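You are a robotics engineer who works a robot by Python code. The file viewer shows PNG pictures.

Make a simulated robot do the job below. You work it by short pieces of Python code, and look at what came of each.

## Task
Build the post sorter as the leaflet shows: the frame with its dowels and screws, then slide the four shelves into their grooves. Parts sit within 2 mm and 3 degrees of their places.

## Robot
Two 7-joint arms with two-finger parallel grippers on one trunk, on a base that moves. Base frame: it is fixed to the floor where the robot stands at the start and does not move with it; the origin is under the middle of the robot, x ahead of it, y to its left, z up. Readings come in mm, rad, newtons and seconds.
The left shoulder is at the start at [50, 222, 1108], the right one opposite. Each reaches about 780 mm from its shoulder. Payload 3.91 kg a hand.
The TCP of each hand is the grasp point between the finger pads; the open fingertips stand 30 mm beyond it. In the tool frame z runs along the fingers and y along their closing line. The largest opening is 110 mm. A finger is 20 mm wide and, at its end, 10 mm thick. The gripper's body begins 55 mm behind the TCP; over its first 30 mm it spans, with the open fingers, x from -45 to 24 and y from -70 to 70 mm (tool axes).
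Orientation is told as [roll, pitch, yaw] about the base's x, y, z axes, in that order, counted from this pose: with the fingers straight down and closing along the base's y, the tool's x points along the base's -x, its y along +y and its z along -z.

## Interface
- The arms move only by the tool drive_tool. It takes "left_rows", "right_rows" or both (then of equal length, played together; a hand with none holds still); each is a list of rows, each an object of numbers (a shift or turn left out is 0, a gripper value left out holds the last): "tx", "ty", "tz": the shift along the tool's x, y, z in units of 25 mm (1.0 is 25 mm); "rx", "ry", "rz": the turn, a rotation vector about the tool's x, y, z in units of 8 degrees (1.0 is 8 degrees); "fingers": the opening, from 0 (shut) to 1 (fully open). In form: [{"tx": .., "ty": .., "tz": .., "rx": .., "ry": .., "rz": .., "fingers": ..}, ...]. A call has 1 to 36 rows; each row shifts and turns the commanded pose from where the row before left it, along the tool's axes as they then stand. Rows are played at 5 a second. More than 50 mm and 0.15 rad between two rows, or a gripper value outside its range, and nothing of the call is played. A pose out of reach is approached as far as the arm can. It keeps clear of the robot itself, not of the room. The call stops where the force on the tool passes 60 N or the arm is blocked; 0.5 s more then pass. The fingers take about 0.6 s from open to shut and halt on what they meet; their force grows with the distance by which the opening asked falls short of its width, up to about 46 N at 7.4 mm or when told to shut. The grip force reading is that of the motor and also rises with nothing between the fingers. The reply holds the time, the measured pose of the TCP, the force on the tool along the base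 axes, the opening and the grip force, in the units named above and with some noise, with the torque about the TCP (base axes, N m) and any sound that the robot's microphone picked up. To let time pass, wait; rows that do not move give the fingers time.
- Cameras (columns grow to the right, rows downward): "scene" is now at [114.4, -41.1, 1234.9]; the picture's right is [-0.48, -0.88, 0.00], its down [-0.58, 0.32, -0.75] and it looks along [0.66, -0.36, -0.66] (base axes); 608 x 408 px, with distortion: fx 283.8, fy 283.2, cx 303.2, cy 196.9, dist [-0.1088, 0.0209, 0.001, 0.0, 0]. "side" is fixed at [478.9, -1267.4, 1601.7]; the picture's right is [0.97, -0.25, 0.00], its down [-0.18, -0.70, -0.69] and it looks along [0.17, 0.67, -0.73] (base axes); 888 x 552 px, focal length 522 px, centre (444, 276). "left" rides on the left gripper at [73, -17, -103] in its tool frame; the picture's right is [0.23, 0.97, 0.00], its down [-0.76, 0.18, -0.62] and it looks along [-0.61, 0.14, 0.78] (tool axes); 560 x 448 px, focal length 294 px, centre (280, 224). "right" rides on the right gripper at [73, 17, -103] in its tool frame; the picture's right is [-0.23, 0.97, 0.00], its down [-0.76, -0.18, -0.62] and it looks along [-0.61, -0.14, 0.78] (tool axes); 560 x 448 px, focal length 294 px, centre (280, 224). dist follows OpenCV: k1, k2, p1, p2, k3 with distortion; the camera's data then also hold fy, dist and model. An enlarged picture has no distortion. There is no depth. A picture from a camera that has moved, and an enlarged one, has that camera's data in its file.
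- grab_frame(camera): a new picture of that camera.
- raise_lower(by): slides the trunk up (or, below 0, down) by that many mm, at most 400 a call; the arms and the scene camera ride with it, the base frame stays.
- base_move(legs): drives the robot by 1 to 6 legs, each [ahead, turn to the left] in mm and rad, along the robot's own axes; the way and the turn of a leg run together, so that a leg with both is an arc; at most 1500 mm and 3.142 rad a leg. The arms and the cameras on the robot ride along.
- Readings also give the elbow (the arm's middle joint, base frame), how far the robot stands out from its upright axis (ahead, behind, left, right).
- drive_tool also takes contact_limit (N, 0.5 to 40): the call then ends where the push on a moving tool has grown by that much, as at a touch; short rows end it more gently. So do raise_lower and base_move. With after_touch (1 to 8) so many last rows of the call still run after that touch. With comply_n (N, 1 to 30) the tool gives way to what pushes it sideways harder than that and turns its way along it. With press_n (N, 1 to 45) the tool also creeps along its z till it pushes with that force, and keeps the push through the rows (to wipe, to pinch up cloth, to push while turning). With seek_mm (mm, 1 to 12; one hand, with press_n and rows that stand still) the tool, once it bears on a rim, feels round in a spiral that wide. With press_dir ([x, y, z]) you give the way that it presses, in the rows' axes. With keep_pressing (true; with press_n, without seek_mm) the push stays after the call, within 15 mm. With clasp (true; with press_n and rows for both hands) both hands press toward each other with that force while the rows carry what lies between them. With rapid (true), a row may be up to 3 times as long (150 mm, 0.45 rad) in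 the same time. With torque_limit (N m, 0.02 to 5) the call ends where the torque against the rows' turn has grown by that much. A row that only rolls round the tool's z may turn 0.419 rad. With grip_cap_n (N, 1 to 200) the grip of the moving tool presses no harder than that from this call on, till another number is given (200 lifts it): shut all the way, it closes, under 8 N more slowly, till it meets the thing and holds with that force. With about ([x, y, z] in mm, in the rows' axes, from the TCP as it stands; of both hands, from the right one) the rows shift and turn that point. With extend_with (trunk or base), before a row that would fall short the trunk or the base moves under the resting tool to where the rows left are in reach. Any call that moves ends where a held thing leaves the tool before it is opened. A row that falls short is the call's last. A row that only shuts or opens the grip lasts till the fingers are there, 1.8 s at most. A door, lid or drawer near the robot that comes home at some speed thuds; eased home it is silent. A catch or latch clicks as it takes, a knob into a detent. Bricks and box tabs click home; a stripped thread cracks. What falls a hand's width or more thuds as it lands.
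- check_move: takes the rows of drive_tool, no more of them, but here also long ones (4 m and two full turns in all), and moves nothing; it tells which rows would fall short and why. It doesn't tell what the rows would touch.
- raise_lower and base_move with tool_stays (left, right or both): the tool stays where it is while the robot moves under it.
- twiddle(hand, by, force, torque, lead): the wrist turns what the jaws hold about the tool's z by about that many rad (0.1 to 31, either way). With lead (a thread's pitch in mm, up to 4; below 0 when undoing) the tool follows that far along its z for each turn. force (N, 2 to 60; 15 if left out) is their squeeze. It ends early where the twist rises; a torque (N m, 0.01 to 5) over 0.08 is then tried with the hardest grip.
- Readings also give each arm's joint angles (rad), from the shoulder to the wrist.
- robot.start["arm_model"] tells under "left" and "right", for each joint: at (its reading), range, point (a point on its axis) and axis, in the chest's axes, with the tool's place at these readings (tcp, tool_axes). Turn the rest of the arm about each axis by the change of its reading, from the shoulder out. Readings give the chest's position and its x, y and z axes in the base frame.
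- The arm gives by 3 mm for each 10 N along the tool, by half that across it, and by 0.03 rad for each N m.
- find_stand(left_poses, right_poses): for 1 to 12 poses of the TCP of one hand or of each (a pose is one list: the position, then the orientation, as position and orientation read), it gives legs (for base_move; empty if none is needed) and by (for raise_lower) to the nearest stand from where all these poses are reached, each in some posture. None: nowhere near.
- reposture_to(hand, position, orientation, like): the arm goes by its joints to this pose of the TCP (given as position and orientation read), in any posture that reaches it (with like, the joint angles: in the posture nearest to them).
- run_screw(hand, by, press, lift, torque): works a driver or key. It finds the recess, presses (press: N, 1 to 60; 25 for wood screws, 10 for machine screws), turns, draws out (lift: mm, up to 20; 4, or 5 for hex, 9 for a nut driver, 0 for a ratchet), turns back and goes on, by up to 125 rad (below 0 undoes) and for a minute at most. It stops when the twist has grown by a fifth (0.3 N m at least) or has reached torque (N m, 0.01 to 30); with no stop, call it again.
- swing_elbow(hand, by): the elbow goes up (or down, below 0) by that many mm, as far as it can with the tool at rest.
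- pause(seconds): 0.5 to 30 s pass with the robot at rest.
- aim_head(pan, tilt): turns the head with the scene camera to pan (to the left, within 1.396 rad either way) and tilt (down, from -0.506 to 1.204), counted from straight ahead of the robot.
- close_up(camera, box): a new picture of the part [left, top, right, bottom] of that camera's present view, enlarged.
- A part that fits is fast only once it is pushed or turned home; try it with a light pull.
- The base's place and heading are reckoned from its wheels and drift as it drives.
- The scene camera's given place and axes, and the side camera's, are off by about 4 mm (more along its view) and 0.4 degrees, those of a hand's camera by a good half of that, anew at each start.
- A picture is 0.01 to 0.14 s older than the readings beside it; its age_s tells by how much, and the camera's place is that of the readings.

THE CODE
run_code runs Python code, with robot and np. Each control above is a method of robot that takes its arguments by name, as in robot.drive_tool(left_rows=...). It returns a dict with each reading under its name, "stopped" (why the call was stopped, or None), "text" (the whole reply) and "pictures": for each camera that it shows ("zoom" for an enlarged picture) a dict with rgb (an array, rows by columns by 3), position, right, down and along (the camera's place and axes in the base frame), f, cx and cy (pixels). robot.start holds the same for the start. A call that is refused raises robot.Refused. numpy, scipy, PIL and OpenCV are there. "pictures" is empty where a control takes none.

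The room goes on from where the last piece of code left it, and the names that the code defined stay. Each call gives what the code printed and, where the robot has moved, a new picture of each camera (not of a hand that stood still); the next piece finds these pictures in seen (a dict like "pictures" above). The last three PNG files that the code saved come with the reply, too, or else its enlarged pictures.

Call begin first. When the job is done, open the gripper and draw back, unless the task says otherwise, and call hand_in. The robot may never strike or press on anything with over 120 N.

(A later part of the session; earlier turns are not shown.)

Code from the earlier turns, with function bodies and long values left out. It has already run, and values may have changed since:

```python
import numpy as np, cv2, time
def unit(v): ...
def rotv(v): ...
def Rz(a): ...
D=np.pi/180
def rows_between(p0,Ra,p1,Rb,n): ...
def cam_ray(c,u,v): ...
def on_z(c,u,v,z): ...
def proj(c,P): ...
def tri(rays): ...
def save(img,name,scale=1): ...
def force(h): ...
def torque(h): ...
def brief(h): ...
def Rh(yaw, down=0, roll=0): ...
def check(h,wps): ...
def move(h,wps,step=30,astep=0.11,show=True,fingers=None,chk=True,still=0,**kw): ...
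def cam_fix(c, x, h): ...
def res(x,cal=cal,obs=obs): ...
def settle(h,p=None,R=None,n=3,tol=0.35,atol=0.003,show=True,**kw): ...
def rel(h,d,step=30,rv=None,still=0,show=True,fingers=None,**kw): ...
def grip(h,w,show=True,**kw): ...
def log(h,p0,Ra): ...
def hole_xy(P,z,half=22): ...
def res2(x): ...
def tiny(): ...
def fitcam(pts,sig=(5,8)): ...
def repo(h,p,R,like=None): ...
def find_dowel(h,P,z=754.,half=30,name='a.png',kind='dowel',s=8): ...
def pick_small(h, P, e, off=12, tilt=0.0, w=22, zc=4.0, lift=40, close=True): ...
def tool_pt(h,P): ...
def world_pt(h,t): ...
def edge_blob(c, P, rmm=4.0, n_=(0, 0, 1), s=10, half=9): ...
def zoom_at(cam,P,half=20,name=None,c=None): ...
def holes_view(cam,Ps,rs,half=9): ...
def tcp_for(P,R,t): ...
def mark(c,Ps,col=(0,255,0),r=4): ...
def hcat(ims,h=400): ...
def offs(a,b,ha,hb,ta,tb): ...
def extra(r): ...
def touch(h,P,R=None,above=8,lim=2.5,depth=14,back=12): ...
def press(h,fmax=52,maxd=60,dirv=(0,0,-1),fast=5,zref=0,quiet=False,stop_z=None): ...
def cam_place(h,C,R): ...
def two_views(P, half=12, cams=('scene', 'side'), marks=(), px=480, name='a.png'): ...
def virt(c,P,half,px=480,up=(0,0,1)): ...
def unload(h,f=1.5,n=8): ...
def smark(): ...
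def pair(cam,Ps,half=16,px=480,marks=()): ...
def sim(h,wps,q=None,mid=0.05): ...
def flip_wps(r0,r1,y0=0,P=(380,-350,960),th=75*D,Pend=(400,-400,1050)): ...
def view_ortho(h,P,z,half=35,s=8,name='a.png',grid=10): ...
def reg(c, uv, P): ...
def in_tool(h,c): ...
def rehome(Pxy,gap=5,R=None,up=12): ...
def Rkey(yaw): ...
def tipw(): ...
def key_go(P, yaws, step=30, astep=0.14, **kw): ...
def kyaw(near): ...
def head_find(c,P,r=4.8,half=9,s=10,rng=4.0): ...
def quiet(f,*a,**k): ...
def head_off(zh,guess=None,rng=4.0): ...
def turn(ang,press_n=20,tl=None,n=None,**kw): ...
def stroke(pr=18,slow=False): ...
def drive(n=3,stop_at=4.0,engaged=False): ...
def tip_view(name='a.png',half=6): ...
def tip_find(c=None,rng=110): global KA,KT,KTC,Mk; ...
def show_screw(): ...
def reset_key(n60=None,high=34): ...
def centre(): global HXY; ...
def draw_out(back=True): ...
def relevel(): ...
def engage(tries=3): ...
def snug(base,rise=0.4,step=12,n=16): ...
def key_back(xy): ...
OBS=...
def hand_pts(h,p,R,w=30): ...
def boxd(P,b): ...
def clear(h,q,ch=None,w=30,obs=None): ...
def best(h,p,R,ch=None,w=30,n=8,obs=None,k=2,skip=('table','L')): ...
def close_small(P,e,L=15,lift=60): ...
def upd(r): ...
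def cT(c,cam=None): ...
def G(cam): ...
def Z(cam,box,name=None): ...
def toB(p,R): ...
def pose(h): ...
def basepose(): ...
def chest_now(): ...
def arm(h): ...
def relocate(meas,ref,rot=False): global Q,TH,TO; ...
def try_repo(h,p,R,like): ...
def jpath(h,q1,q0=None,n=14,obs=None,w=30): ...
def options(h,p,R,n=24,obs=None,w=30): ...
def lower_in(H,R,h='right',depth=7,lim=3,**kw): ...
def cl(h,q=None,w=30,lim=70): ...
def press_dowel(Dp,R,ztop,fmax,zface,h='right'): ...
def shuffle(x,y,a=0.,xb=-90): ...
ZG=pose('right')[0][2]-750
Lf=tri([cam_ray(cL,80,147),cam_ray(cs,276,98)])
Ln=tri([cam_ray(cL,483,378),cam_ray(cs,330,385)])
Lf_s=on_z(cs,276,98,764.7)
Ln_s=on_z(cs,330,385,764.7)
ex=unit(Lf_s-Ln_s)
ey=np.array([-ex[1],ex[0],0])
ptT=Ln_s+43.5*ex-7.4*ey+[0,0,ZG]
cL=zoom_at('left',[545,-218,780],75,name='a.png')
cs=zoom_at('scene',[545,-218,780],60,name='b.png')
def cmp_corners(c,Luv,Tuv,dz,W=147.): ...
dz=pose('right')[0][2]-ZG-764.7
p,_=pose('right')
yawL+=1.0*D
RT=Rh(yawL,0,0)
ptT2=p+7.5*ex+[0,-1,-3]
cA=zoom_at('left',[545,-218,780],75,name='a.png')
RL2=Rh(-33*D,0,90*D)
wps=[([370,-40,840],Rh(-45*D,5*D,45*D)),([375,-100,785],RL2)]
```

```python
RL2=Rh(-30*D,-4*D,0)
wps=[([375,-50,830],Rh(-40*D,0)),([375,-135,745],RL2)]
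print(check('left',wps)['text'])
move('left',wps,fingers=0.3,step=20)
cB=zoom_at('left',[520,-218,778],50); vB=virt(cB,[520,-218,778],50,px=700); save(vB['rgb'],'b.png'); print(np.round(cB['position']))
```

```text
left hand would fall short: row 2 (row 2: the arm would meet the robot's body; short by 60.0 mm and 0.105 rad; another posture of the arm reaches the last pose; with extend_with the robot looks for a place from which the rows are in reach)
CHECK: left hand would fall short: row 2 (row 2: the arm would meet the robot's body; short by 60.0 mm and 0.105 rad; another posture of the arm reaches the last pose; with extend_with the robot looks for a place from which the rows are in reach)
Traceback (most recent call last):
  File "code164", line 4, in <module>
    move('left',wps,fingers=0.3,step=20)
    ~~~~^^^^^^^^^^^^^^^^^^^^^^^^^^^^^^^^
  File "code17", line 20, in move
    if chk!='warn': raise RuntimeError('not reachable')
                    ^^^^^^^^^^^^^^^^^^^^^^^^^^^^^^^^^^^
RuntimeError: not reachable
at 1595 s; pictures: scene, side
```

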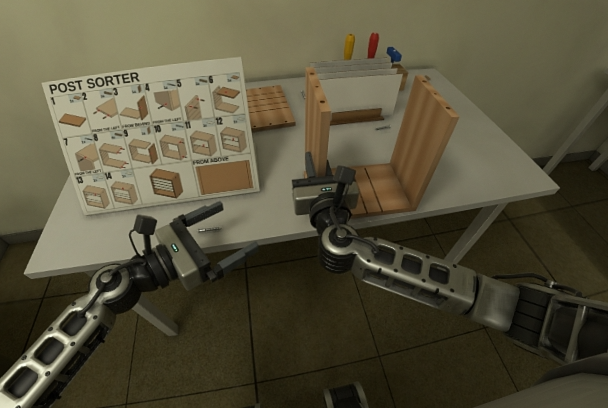

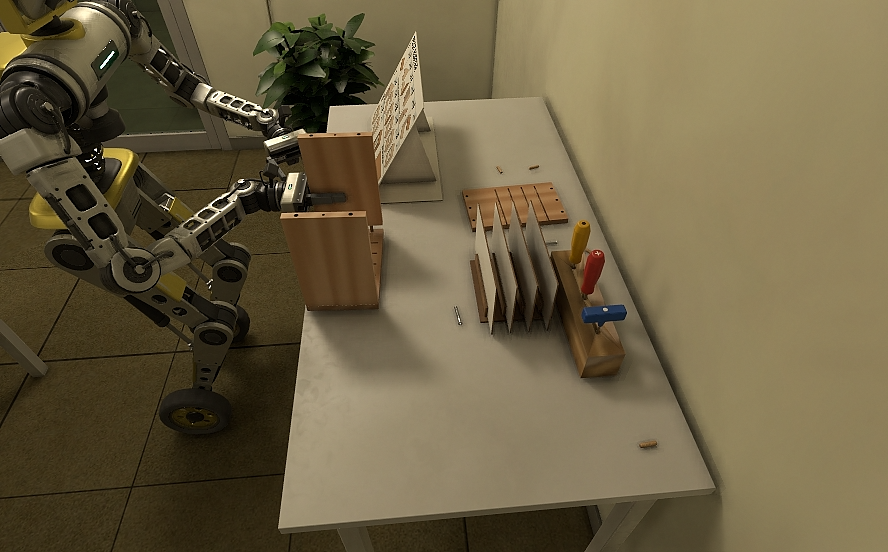

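```python
for pz,yw,dn in (([400,-135,760],-45,5),([395,-130,770],-42,5),([390,-120,785],-42,5),([380,-110,800],-40,8)):
    RL2=Rh(yw*D,dn*D,0); wps=[([385,-50,830],Rh(-50*D,5*D)),(pz,RL2)]; t=check('left',wps)['text']; print(pz,t[:90])
    if 'every row' in t: break
move('left',wps,fingers=0.25,step=20)
cB=zoom_at('left',[530,-218,778],55); vB=virt(cB,[530,-218,778],58,px=800); save(vB['rgb'],'b.png'); print(np.round(cB['position']))
```

```text
[400, -135, 760] every row is in reach
left p=[399.8, -136.8, 757.7] z=[0.707, -0.702, -0.084] x=[0.065, -0.054, 0.996] F=[-0.7, 0.1, -0.5] T=[-0.02, 0.01, 0.0] w=27.1 g=0.1
[345. -56. 841.]
at 1597 s; pictures: scene, right, left, side, b.png
```

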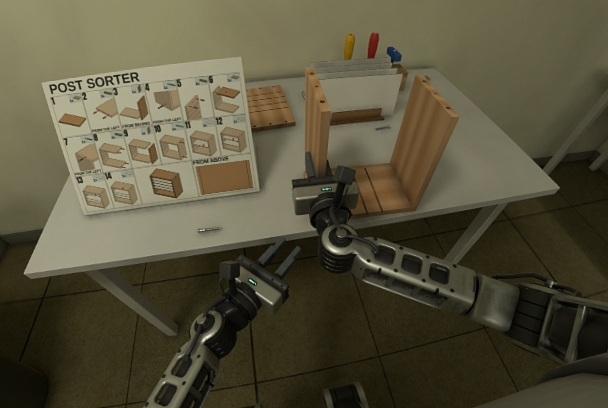

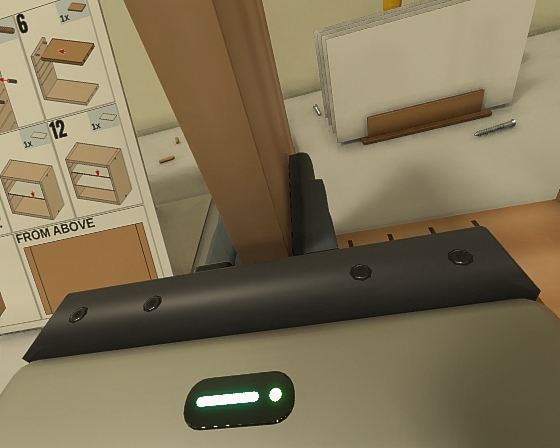

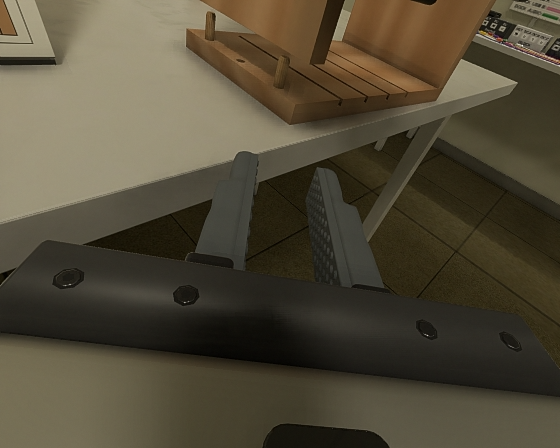

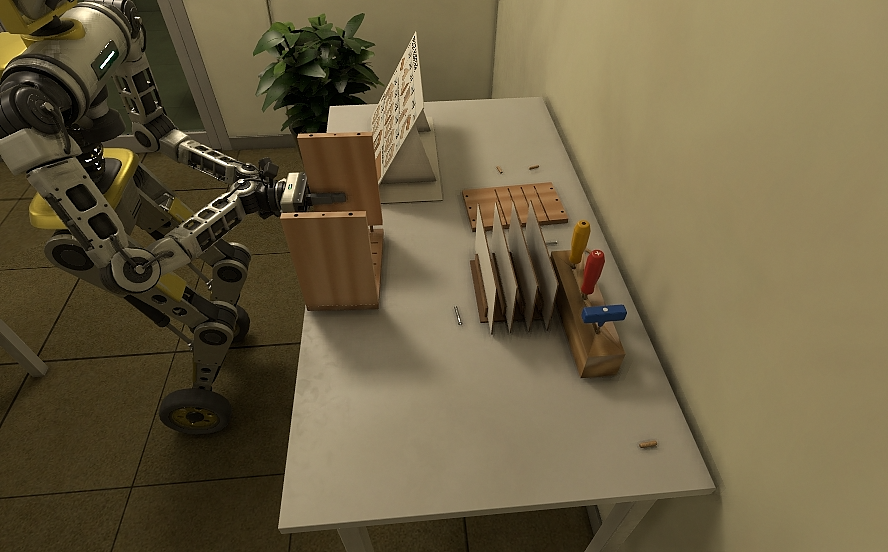

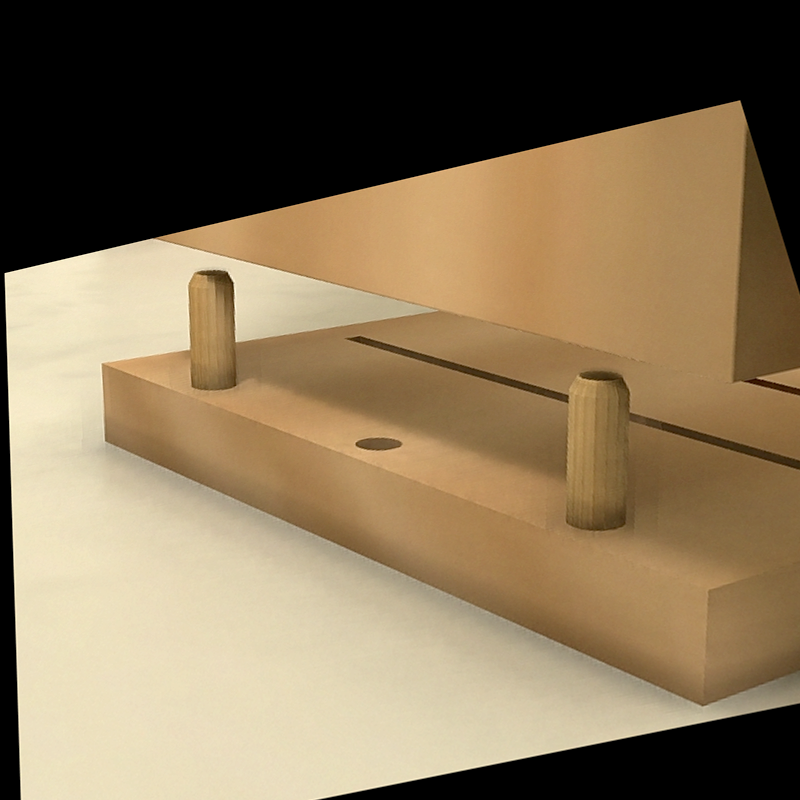

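```python
from scipy.optimize import least_squares
def pnp(c,uvs,Ps,Rg,tg,sig_rot=0.01):
    # camera c re-expressed in an object frame (guess Rg,tg: object->table); returns the refined camera
    def mk(x):
        M=rotv(np.array([x[3],x[4],0]))@Rz(x[5])@Rg.T; cc=dict(c); cc['position']=Rg.T@(c['position']-tg)+x[:3]
        for k in('right','down','along'): cc[k]=M@c[k]
        return cc
    sc=np.linalg.norm(c['position']-tg)/c['f']
    f=lambda x: np.r_[((proj(mk(x),np.array(Ps,float))-np.array(uvs))*sc/0.2).ravel(),x[3:5]/sig_rot,x[5]/0.05,x[:3]/20]
    s=least_squares(f,np.zeros(6)); print(' pnp',np.round(s.x[:3],1),np.round(s.x[3:]/D,2),'rms mm',round(np.sqrt(np.mean(s.fun[:2*len(Ps)]**2))*0.2,2)); return mk(s.x)
LP=[[147,0,0],[147,0,-14.8],[0,0,0],[0,0,-14.8],[73.5,-7.4,0],[120.5,-7.4,20.3],[26.5,-7.4,20.3]]
Rg_=Rz(-2.8*D)
kA=pnp(cA,[(102,163),(100,206),(473,371),(456,415),(289,256),(182,131),(428,264)],LP,Rg_,Ln_s)
kB=pnp(vB,[(103,363),(106,441),(709,589),(704,705),(379,443),(211,272),(599,375)],LP,Rg_,Ln_s)
def fitT(x):
    n=np.array(x[:3]); e=np.array([np.cos(x[3]),np.sin(x[3]),x[4]]); f=n+147*e
    def dl(c,uv):
        a,b=proj(c,n),proj(c,f); t=unit(b-a); return (np.array(uv)-a)@np.array([-t[1],t[0]])
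    return np.r_[(proj(kA,f)-(109,82))*0.3,(proj(kA,n)-(506,295))*0.25,(proj(kB,n)-(733,384))*0.13,dl(kB,(160,239))*0.2]
s=least_squares(fitT,[0,0,25,0,0]); print(np.round(s.x[:3],2),'yaw',s.x[3]/D,'pitch',s.x[4]/D,np.round(s.fun,2))
```

```text
pnp [ 2.3 -5.5 -0.2] [ 0.78  0.33 -0.42] rms mm 0.34
 pnp [-0.4 -2.6 -0.4] [ 0.43  0.34 -0.01] rms mm 0.11
[-0.96 -1.68 25.45] yaw 0.407554864479103 pitch 0.20245685519044548 [-0.04  0.14 -0.21  0.14  0.12 -0.13 -0.15]
at 1597 s; pictures: none, as the robot has not moved
```

```python
p,Rn=pose('right'); ex=Rn[:,2]*[1,1,0]; ey=np.array([-ex[1],ex[0],0])
tgt=p+1.0*ex+1.35*ey; RT=Rz(-0.4*D)@Rn; Z0T=p[2]-25.45
settle('right',tgt+[0,0,-2.5],RT,n=3,tol=0.6,atol=0.003)
r=rel('right',[0,0,-9],step=1.0,contact_limit=4,still=2); print('gap',pose('right')[0][2]-Z0T, pose('right')[0]-tgt)
cB=zoom_at('left',[530,-218,778],55); vB=virt(cB,[530,-218,778],58,px=800); save(vB['rgb'],'b.png')
```

```text
settled 2 err [-0.48 -0.9   1.4 ] 0.0037
STOP stopped in row 6 (right hand): the force on the tool changed by as much as was asked; the commanded pose now lies on the row's line, as far along as the tool got
right p=[517.8, -227.2, 873.6] z=[0.998, -0.057, 0.002] x=[-0.002, -0.001, 1.0] F=[0.0, 0.4, -2.0] T=[0.06, 0.11, 0.03] w=15.1 g=45.8
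gap 19.950000000000045 [ 0.09  0.22 -5.5 ]
at 1600 s; pictures: scene, right, side, b.png
```

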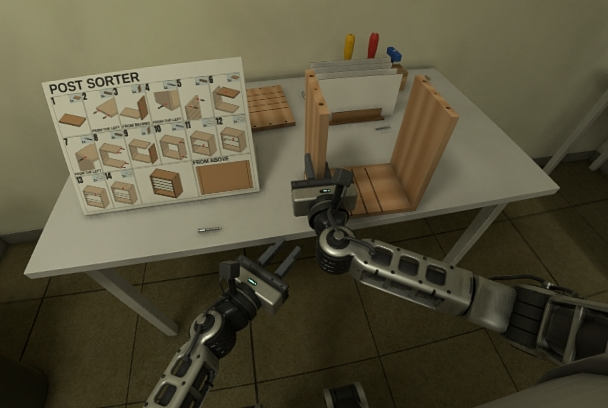

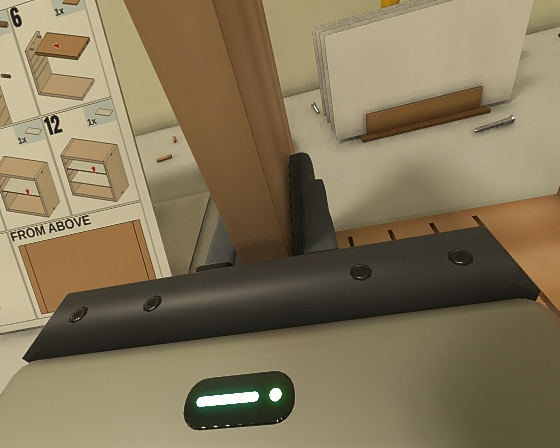

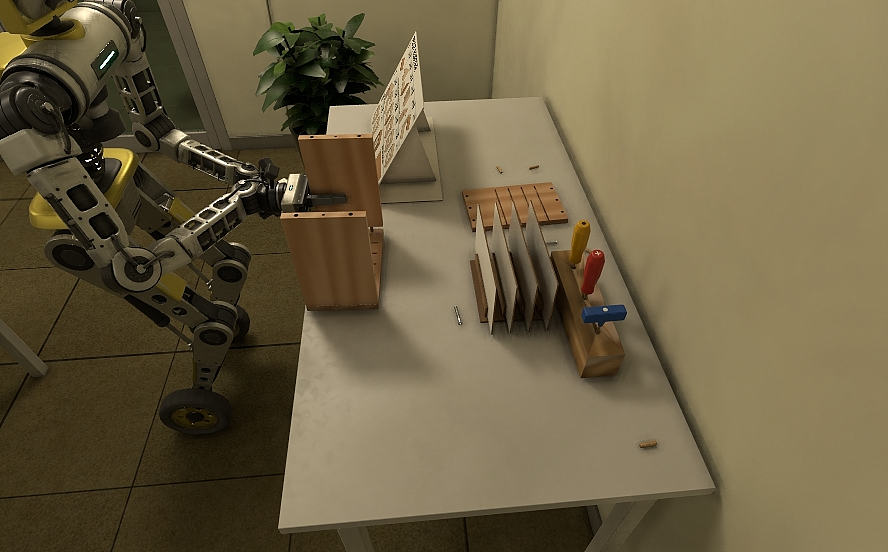

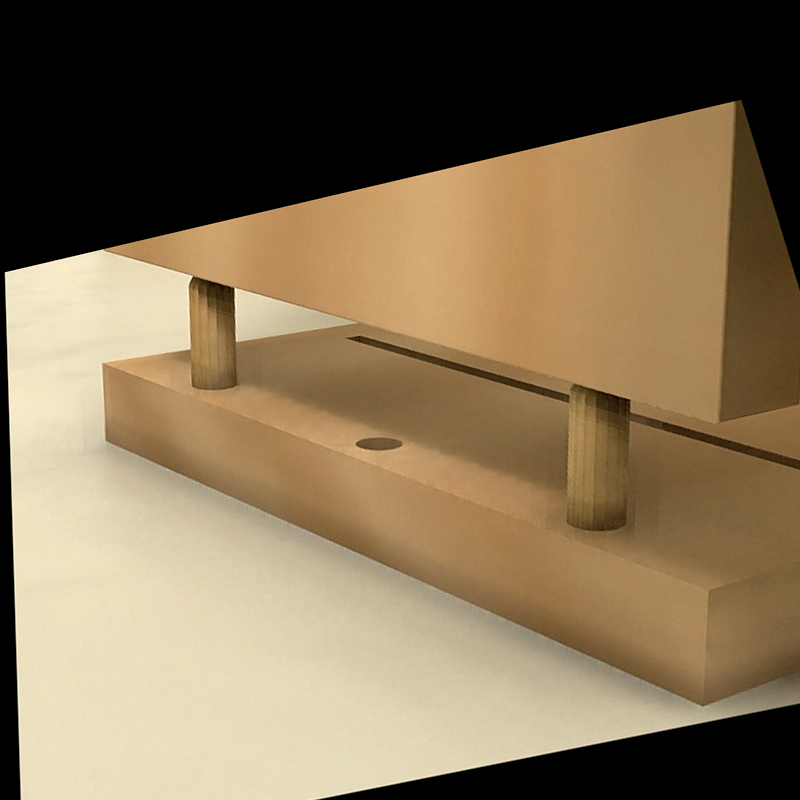

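```python
kB=pnp(vB,[(103,363),(106,441),(709,589),(704,705),(379,443),(211,272),(599,375)],LP,Rg_,Ln_s)
for z in (19.8,20.3): print(z,np.round(on_z(kB,719,423,z),2),np.round(on_z(kB,106,250,z),2))
r=rel('right',0.7*ey+0.3*ex+[0,0,-1.2],step=1.0,still=2); print('gap',pose('right')[0][2]-Z0T, pose('right')[0]-tgt)
r=rel('right',[0,0,-1.5],step=1.0,still=2); print('gap',pose('right')[0][2]-Z0T, pose('right')[0]-tgt)
cB=zoom_at('left',[530,-218,778],55); vB=virt(cB,[530,-218,778],58,px=800); save(vB['rgb'],'b.png')
```

```text
pnp [-0.4 -2.6 -0.6] [ 0.42  0.3  -0.01] rms mm 0.11
19.8 [ 1.98 -2.81 19.8 ] [152.46  -4.87  19.8 ]
20.3 [ 0.79 -1.44 20.3 ] [149.92  -3.48  20.3 ]
right p=[517.9, -226.1, 873.5] z=[0.998, -0.057, 0.001] x=[-0.001, -0.0, 1.0] F=[-1.3, -0.9, -3.5] T=[-0.03, 0.21, 0.03] w=15.1 g=46.2
gap 19.850000000000023 [ 0.22  1.26 -5.6 ]
right p=[517.3, -225.7, 872.8] z=[0.999, -0.055, 0.001] x=[-0.001, -0.001, 1.0] F=[-0.8, 0.8, -2.3] T=[0.03, 0.2, 0.01] w=15.1 g=46.3
gap 19.149999999999977 [-0.36  1.66 -6.3 ]
at 1603 s; pictures: scene, right, side, b.png
```

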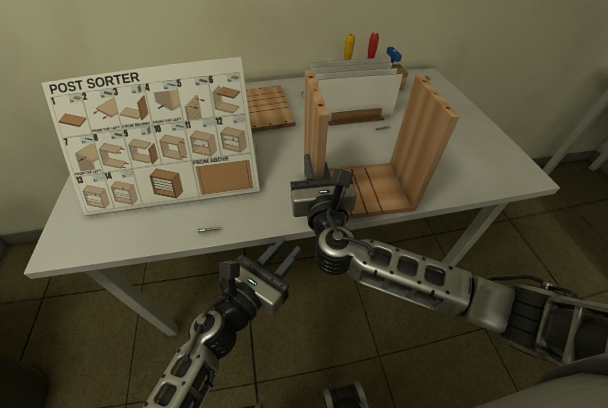

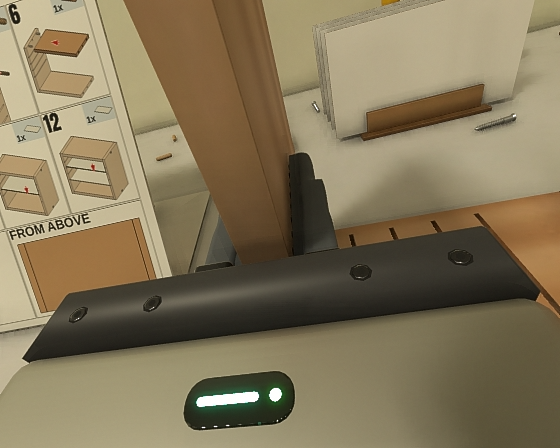

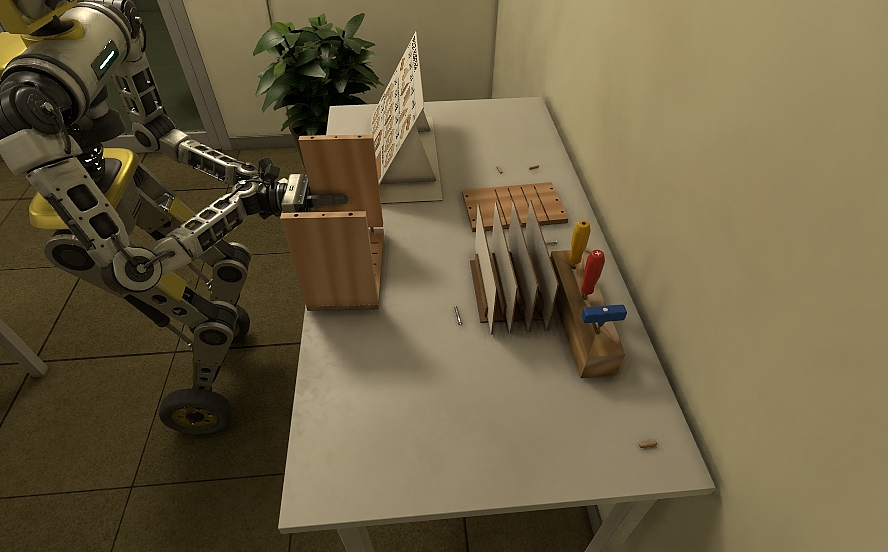

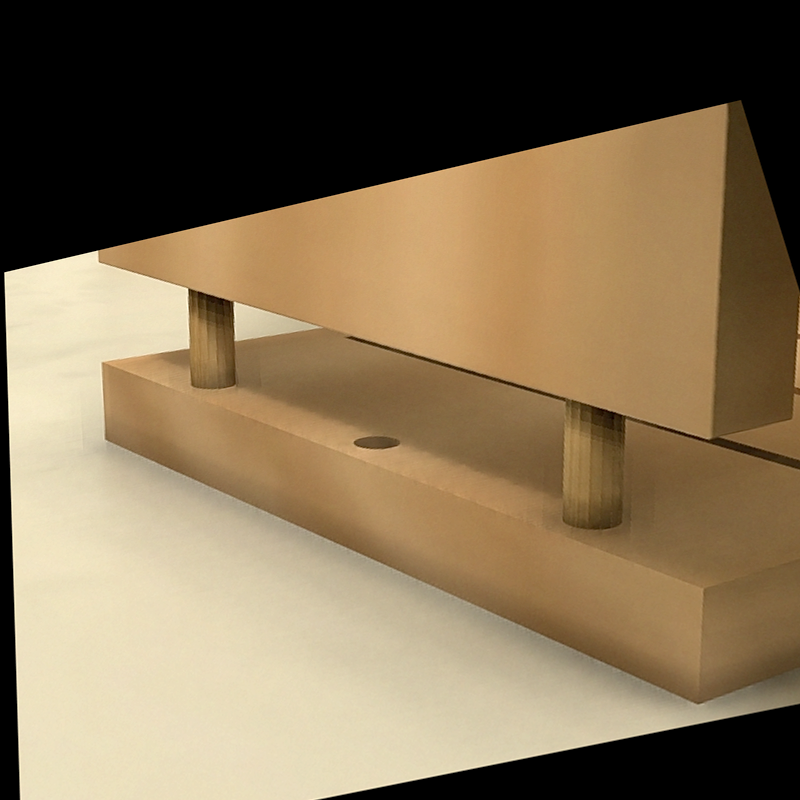

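```python
press('right',20,maxd=25,fast=2.5,zref=Z0T); print(brief('right'))
cB=zoom_at('left',[530,-218,778],55); vB=virt(cB,[530,-218,778],58,px=800); save(vB['rgb'],'b.png')
```

```text
press [(18.5, 1.9), (18.0, 4.4), (16.6, 8.7), (15.2, 12.7), (14.8, 12.9), (15.4, 17.6), (15.1, 20.3)] F [-4.4  1.5 20.3]
right p=[516.9, -226.1, 868.7] z=[0.998, -0.059, 0.009] x=[-0.01, -0.002, 1.0] F=[-4.4, 1.5, 20.3] T=[-0.07, 0.57, -0.07] w=15.1 g=45.8
at 1609 s; pictures: scene, right, side, b.png
```

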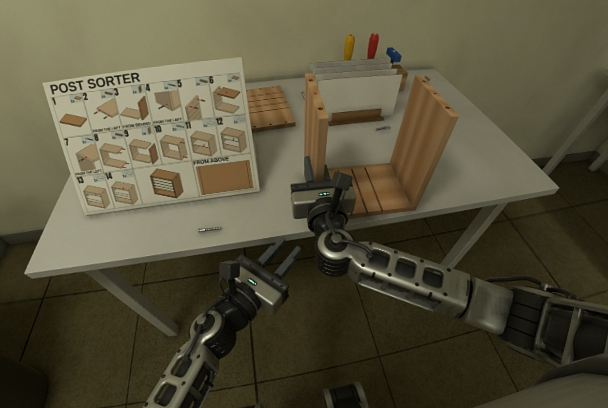

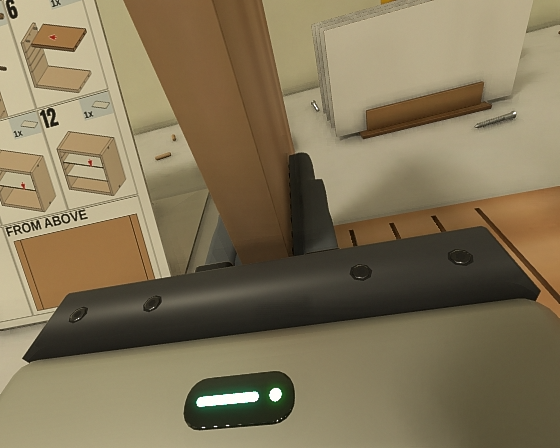

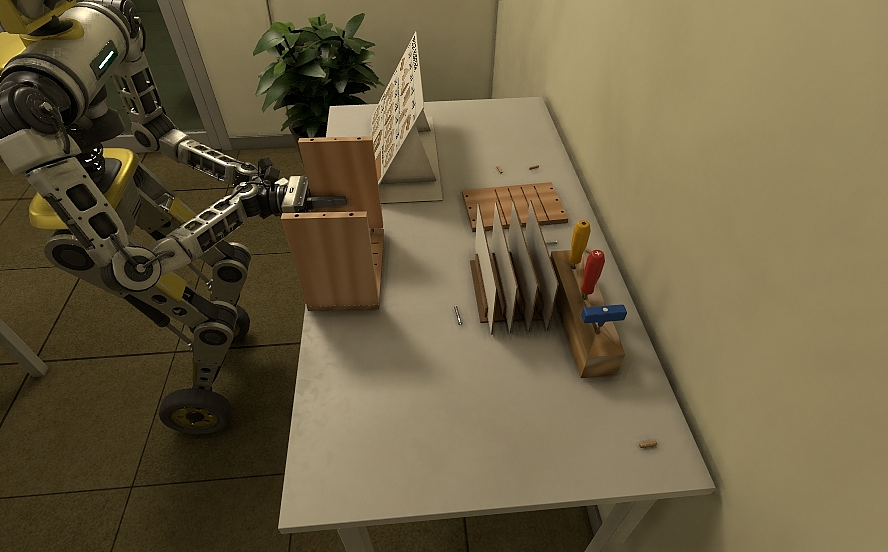

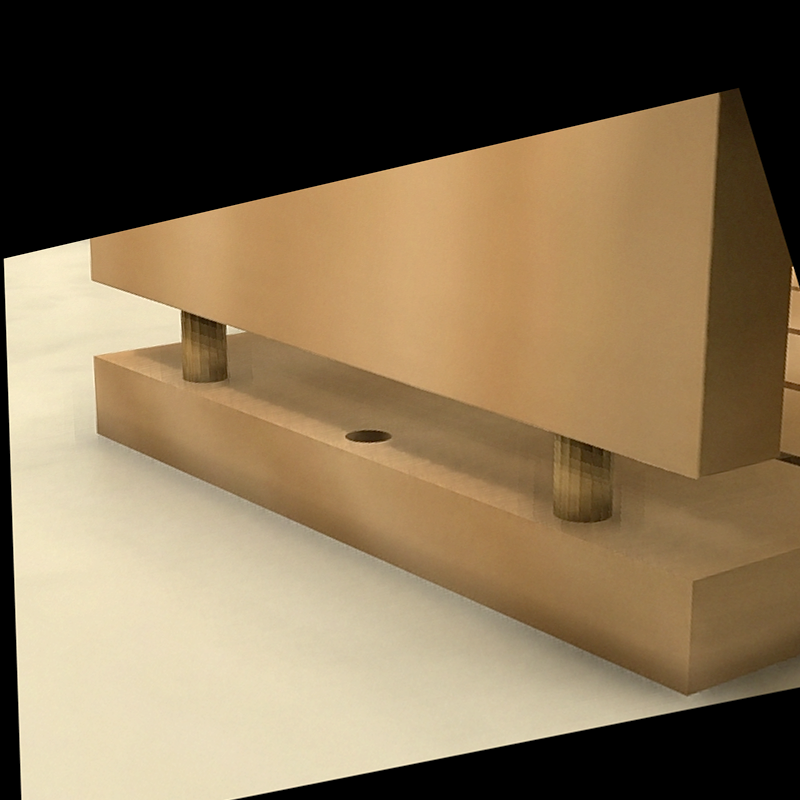

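```python
unload('right',f=5)
OBS['T']=([474,-240,765],[625,-215,1018])
RLp=Rh(-30*D,42*D)
ptop=pose('right')[0]+ex*(100-40); ptop[2]=Z0T-ZG+238.4+13.5; print(ptop)
tL=[-10,0,30]
wps=[([380,-50,860],Rh(-45*D,5*D)),([400,-20,1050],Rh(-35*D,25*D)),(tcp_for(ptop+[-20,20,60],RLp,tL),RLp),(tcp_for(ptop+[0,0,18],RLp,tL),RLp)]
print(check('left',wps+[(tcp_for(ptop+[0,0,-25],RLp,tL),RLp)])['text'])
move('left',wps,fingers=0); arm('left')
vs=two_views(ptop,half=45,cams=('scene','side'),marks=[world_pt('left',tL)])
```

```text
[ 576.92 -229.01 1015.95]
left hand would fall short: row 3 (row 3: joint 4 at its end (1 is at the shoulder); short by 37.0 mm and 0.07 rad; another posture of the arm reaches the last pose; with extend_with the robot looks for a place from which the rows are in reach)
CHECK: left hand would fall short: row 3 (row 3: joint 4 at its end (1 is at the shoulder); short by 37.0 mm and 0.07 rad; another posture of the arm reaches the last pose; with extend_with the robot looks for a place from which the rows are in reach)
Traceback (most recent call last):
  File "code170", line 8, in <module>
    move('left',wps,fingers=0); arm('left')
    ~~~~^^^^^^^^^^^^^^^^^^^^^^
  File "code17", line 20, in move
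    if chk!='warn': raise RuntimeError('not reachable')
                    ^^^^^^^^^^^^^^^^^^^^^^^^^^^^^^^^^^^
RuntimeError: not reachable
at 1611 s; pictures: scene, right, side
```

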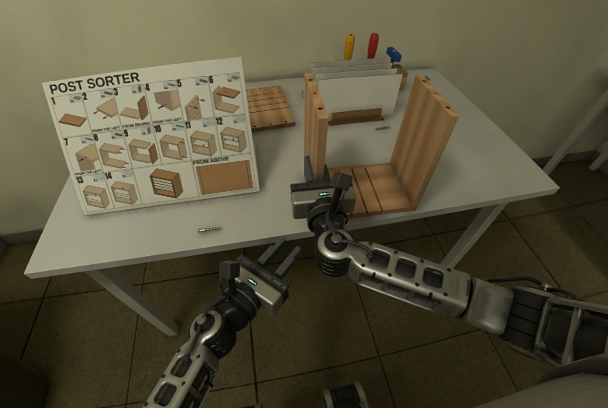

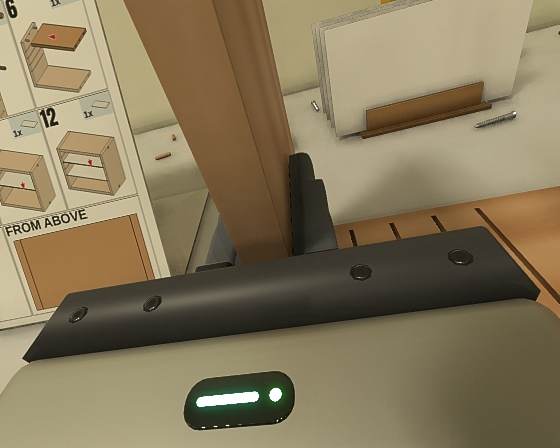

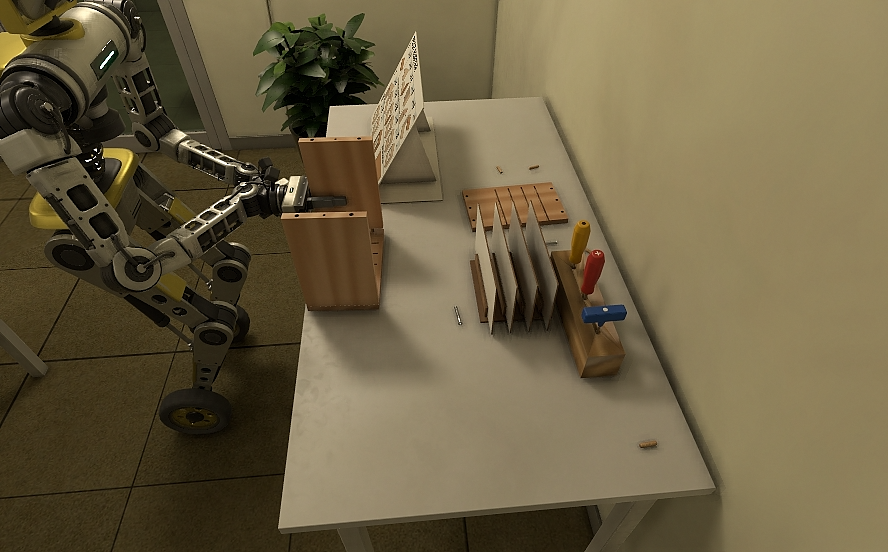

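```python
wps=[([420,-70,860],Rh(-45*D,5*D)),([490,-90,1060],Rh(-35*D,25*D)),(tcp_for(ptop+[-20,20,60],RLp,tL),RLp),(tcp_for(ptop+[0,0,18],RLp,tL),RLp)]
print(check('left',wps+[(tcp_for(ptop+[0,0,-25],RLp,tL),RLp)])['text'])
move('left',wps,fingers=0); arm('left')
vs=two_views(ptop,half=45,cams=('scene','side'),marks=[world_pt('left',tL)])
```

```text
every row is in reach
left p=[562.1, -221.4, 1060.0] z=[0.641, -0.375, -0.67] x=[0.58, -0.335, 0.743] F=[-0.1, -0.1, 0.4] T=[0.01, -0.02, -0.01] w=0.2 g=32.1
left q [ 1.6   0.09 -1.48  1.39  0.96 -1.09 -2.24] elbow [ 346.  120. 1157.]
at 1615 s; pictures: scene, left, side, a.png
```

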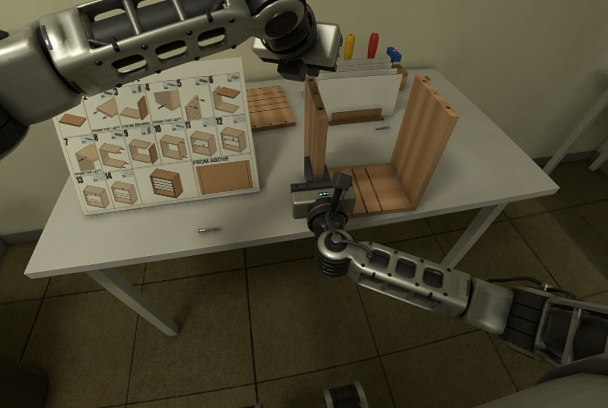

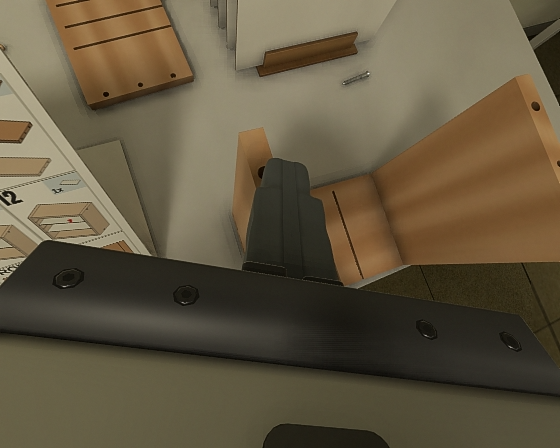

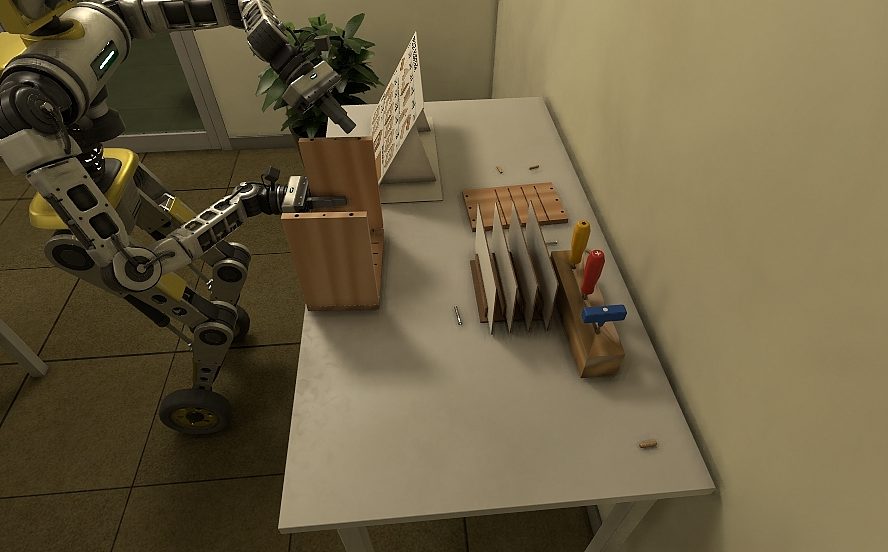

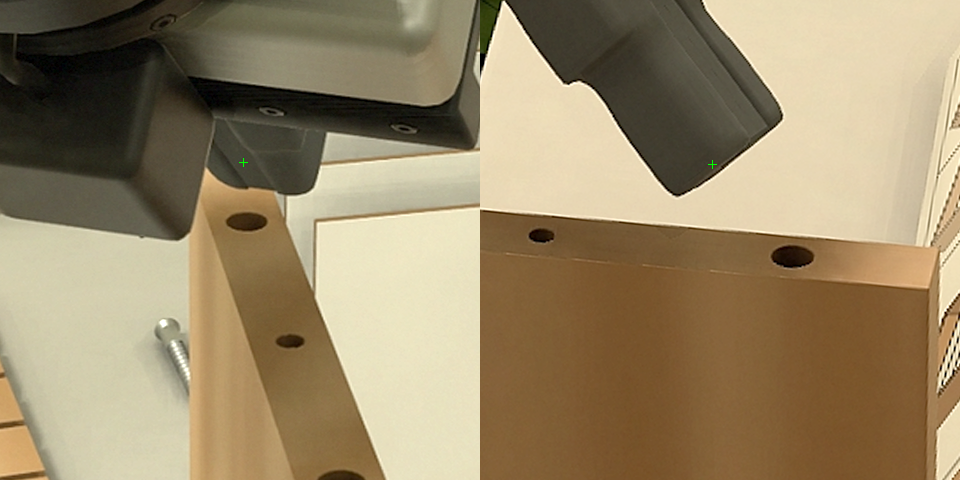

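```python
def both(dl,dr,still=2,step=1.5,**kw):
    rows={}; n=int(max(1,np.ceil(max(np.linalg.norm(dl),np.linalg.norm(dr))/step)))
    for h,d in (('left',dl),('right',dr)):
        p,R=pose(h); rows[h+'_rows']=rows_between(p,R,p+np.array(d,float),R,n)+[dict(tx=0.0) for i in range(still)]
    r=upd(robot.drive_tool(**rows,**kw))
    if r['stopped']: print('STOP',r['stopped'])
    return r
def press2(fl,fr,n=20,fast=2.5,zr=Z0T,zl=0):
    for i in range(n):
        a,b=force('left')[2],force('right')[2]
        if a>fl-1.5 and b>fr-1.5: break
        sl=0 if a>fl-1 else float(np.clip((fl-a)/4.5,0.8,fast)); sr=0 if b>fr-1 else float(np.clip((fr-b)/5.5,0.8,fast))
        r=both([0,0,-sl],[0,0,-sr])
        print(round(pose('left')[0][2]-zl,1),round(pose('right')[0][2]-zr,1),np.round(force('left')),np.round(force('right')),np.round(torque('right'),2))
        if r['stopped']: break
rel('left',[0,0,-24],step=1.5,contact_limit=3,still=1)
zl0=pose('left')[0][2]-13.5
press2(40,22,n=14,zl=zl0)
sd=zoom_at('side',[600,-228,775],30,name='b.png')
```

```text
STOP stopped in row 14 (left hand): the force on the tool changed by as much as was asked; the commanded pose now lies on the row's line, as far along as the tool got
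left p=[563.4, -222.6, 1044.6] z=[0.645, -0.376, -0.666] x=[0.577, -0.333, 0.746] F=[-0.0, 0.6, 2.0] T=[0.01, -0.04, -0.01] w=0.2 g=33.2
13.5 15.0 [-0. -1.  6.] [-0.  2.  4.] [ 0.08  0.21 -0.14]
13.6 14.5 [0. 0. 9.] [-1.  0.  8.] [-0.02  0.39 -0.08]
13.3 14.2 [ 0.  0. 10.] [-2. -0. 12.] [-0.05  0.52 -0.02]
10.9 13.6 [ 0. -1. 14.] [-1. -1. 12.] [-0.    0.55 -0.03]
11.3 11.9 [-0. -0. 15.] [-0. -0. 15.] [-0.01  0.62 -0.07]
11.7 11.5 [-1.  0. 16.] [ 1. -0. 16.] [ 0.02  0.7  -0.09]
10.9 9.6 [ 1. -0. 18.] [-0. -0. 15.] [-0.    0.72 -0.06]
10.0 10.0 [ 1. -0. 21.] [-1. -1. 18.] [-0.03  0.74 -0.05]
9.6 9.0 [-0. -0. 24.] [ 1.  1. 17.] [-0.04  0.88 -0.14]
7.8 7.2 [-0.  1. 26.] [ 1. -1. 18.] [0.01 0.94 0.07]
7.3 6.9 [ 1.  0. 29.] [ 1.  1. 18.] [0.04 0.92 0.  ]
6.1 8.2 [ 1.  0. 30.] [-1.  1. 19.] [-0.02  0.92  0.  ]
6.7 8.1 [ 1. -0. 34.] [-0. -2. 20.] [-0.02  0.94  0.02]
6.4 7.9 [ 1.  1. 35.] [ 1. -1. 20.] [-0.02  1.    0.08]
at 1631 s; pictures: scene, right, left, side, b.png
```

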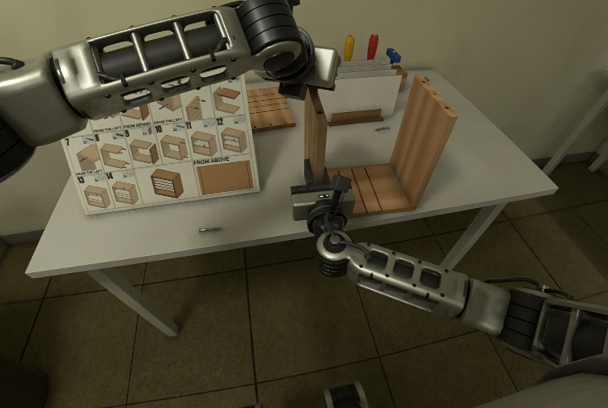

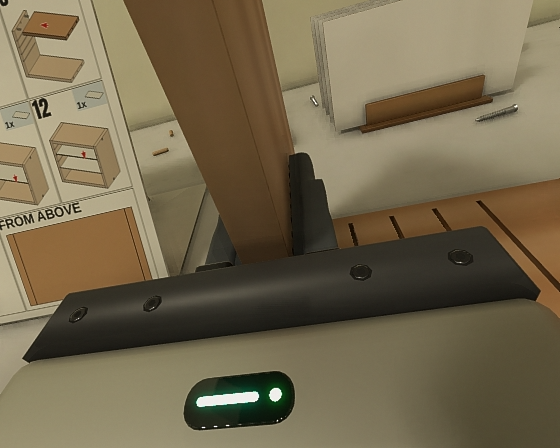

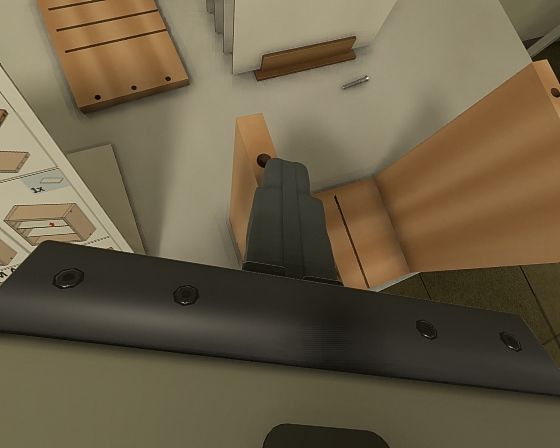

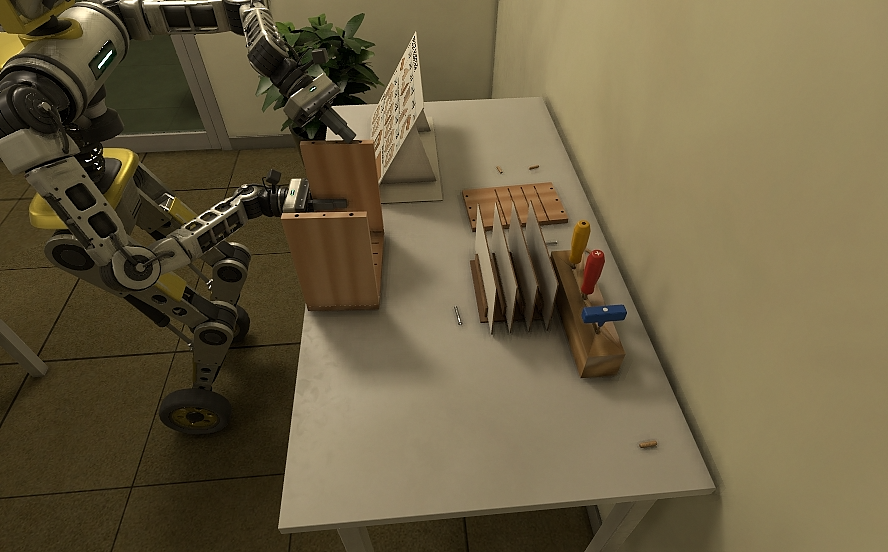

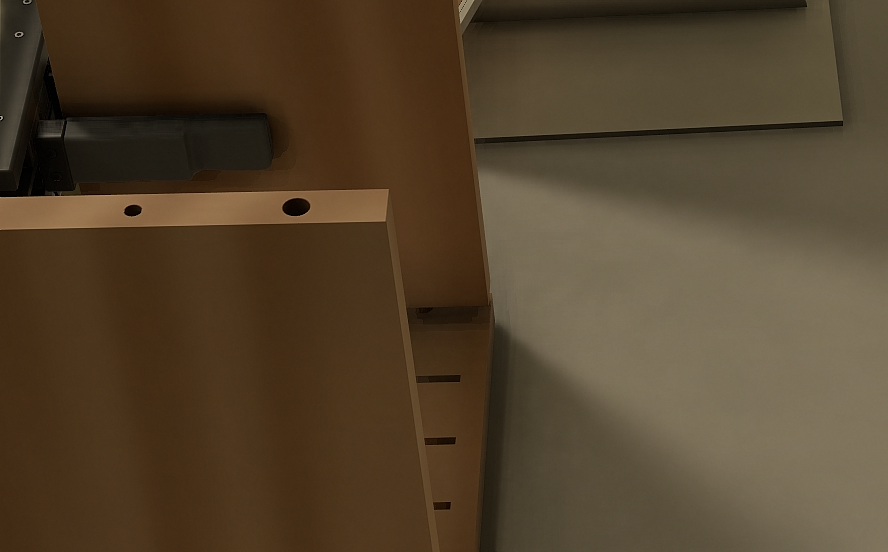

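```python
press2(52,35,n=18,zl=zl0)
sd=zoom_at('side',[600,-228,775],30,name='b.png')
```

```text
5.8 6.0 [-0.  1. 37.] [ 0. -3. 24.] [0.   1.05 0.03]
3.6 4.2 [-0.  2. 40.] [-0. -3. 25.] [0.03 1.05 0.1 ]
3.1 3.9 [ 1.  1. 42.] [-2. -2. 25.] [0.01 1.03 0.03]
2.1 2.4 [ 2.  2. 42.] [-2. -3. 28.] [0.06 1.02 0.05]
1.6 3.1 [ 0.  2. 46.] [-1. -3. 28.] [0.   1.04 0.07]
1.4 3.1 [ 0.  2. 47.] [-1. -4. 28.] [0.03 1.05 0.08]
0.2 2.4 [ 1.  2. 48.] [-1. -3. 30.] [0.   1.03 0.08]
0.4 1.9 [ 2.  2. 49.] [-0. -4. 30.] [-0.05  0.95  0.08]
0.3 2.2 [-0.  2. 50.] [-1. -3. 32.] [-0.05  0.97  0.06]
-0.1 1.9 [ 1.  2. 50.] [-1. -4. 32.] [0.01 0.95 0.06]
-0.7 1.8 [ 1.  2. 53.] [-0. -4. 32.] [-0.01  0.92  0.08]
-0.8 1.2 [ 2.  2. 51.] [-1. -4. 36.] [-0.03  0.9   0.08]
at 1641 s; pictures: scene, right, left, side, b.png
```

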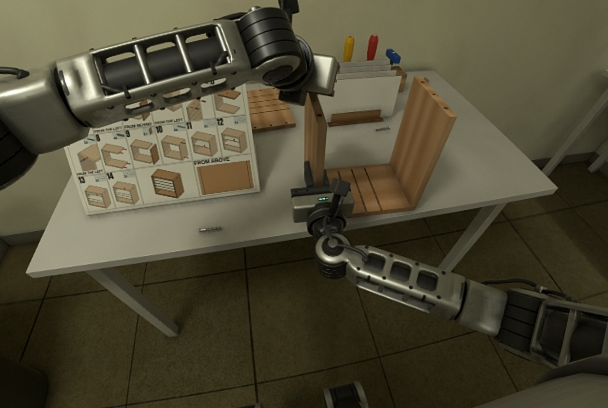

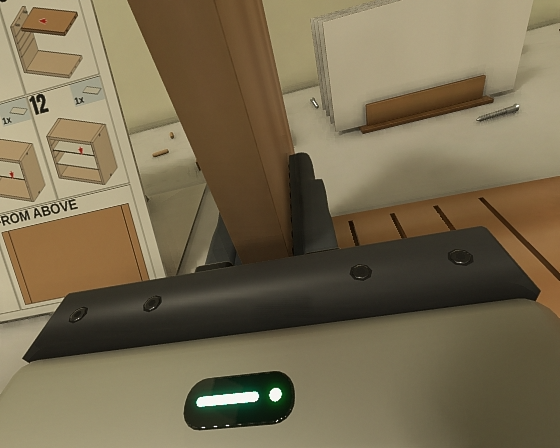

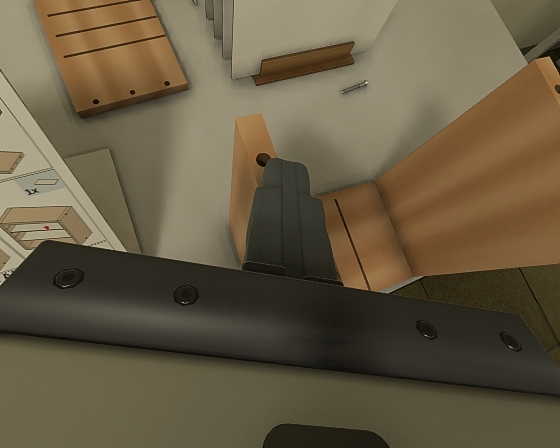

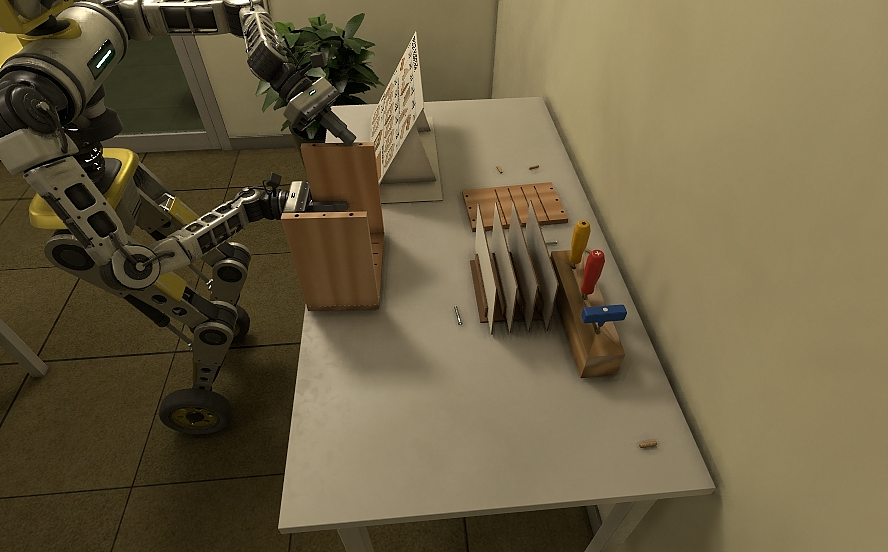

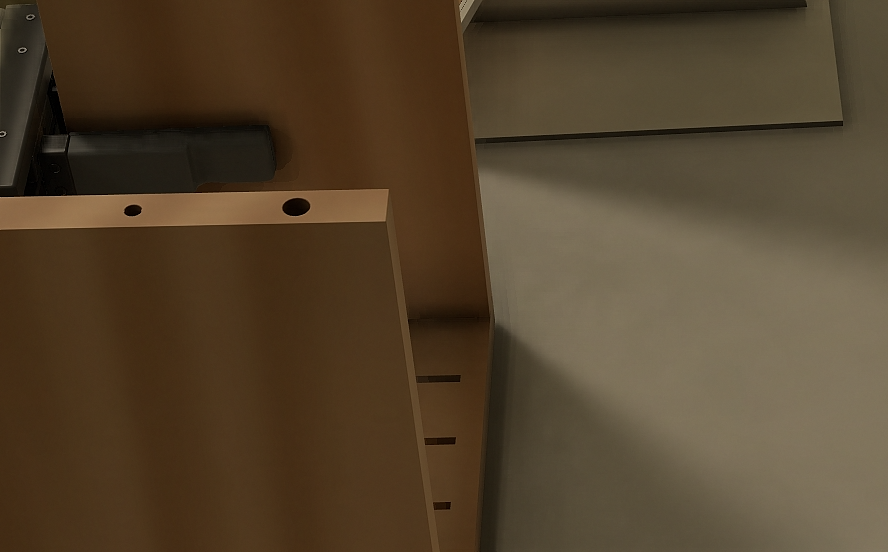

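```python
for i in range(6):
    a,b=force('left')[2],force('right')[2]
    if a<2 and b<3: break
    both([0,0,max(0,a)/4.5*0.8+(1 if a>2 else 0)],[0,0,max(0,b)/5.5*0.8])
print(brief('left'),brief('right'))
rel('left',[0,0,25],step=8,show=False)
grip('right',40)
move('left',[([490,-90,1060],Rh(-35*D,25*D)),([440,-60,860],Rh(-55*D,8*D)),([450,-70,825],Rh(-62*D,8*D))],fingers=1.0)
cB=zoom_at('left',[545,-222,768],70); vB=virt(cB,[545,-222,768],70,px=900); save(vB['rgb'],'b.png')
```

```text
left p=[563.4, -224.0, 1031.3] z=[0.646, -0.378, -0.664] x=[0.574, -0.333, 0.748] F=[-0.7, 0.9, 5.7] T=[-0.03, -0.05, 0.0] w=0.2 g=33.3 right p=[519.3, -225.1, 854.9] z=[0.998, -0.061, 0.023] x=[-0.023, 0.0, 1.0] F=[-1.2, 0.3, 6.1] T=[-0.02, -0.23, -0.03] w=15.1 g=46.0
right p=[519.3, -224.9, 854.6] z=[0.998, -0.059, 0.006] x=[-0.006, -0.002, 1.0] F=[-1.1, -0.4, 0.2] T=[-0.04, 0.09, -0.03] w=39.8 g=0.0
left p=[446.3, -67.1, 827.2] z=[0.47, -0.871, -0.141] x=[0.067, -0.125, 0.99] F=[-0.2, 0.5, -0.3] T=[0.0, -0.02, 0.0] w=110.2 g=0.1
at 1657 s; pictures: scene, right, left, side, b.png
```

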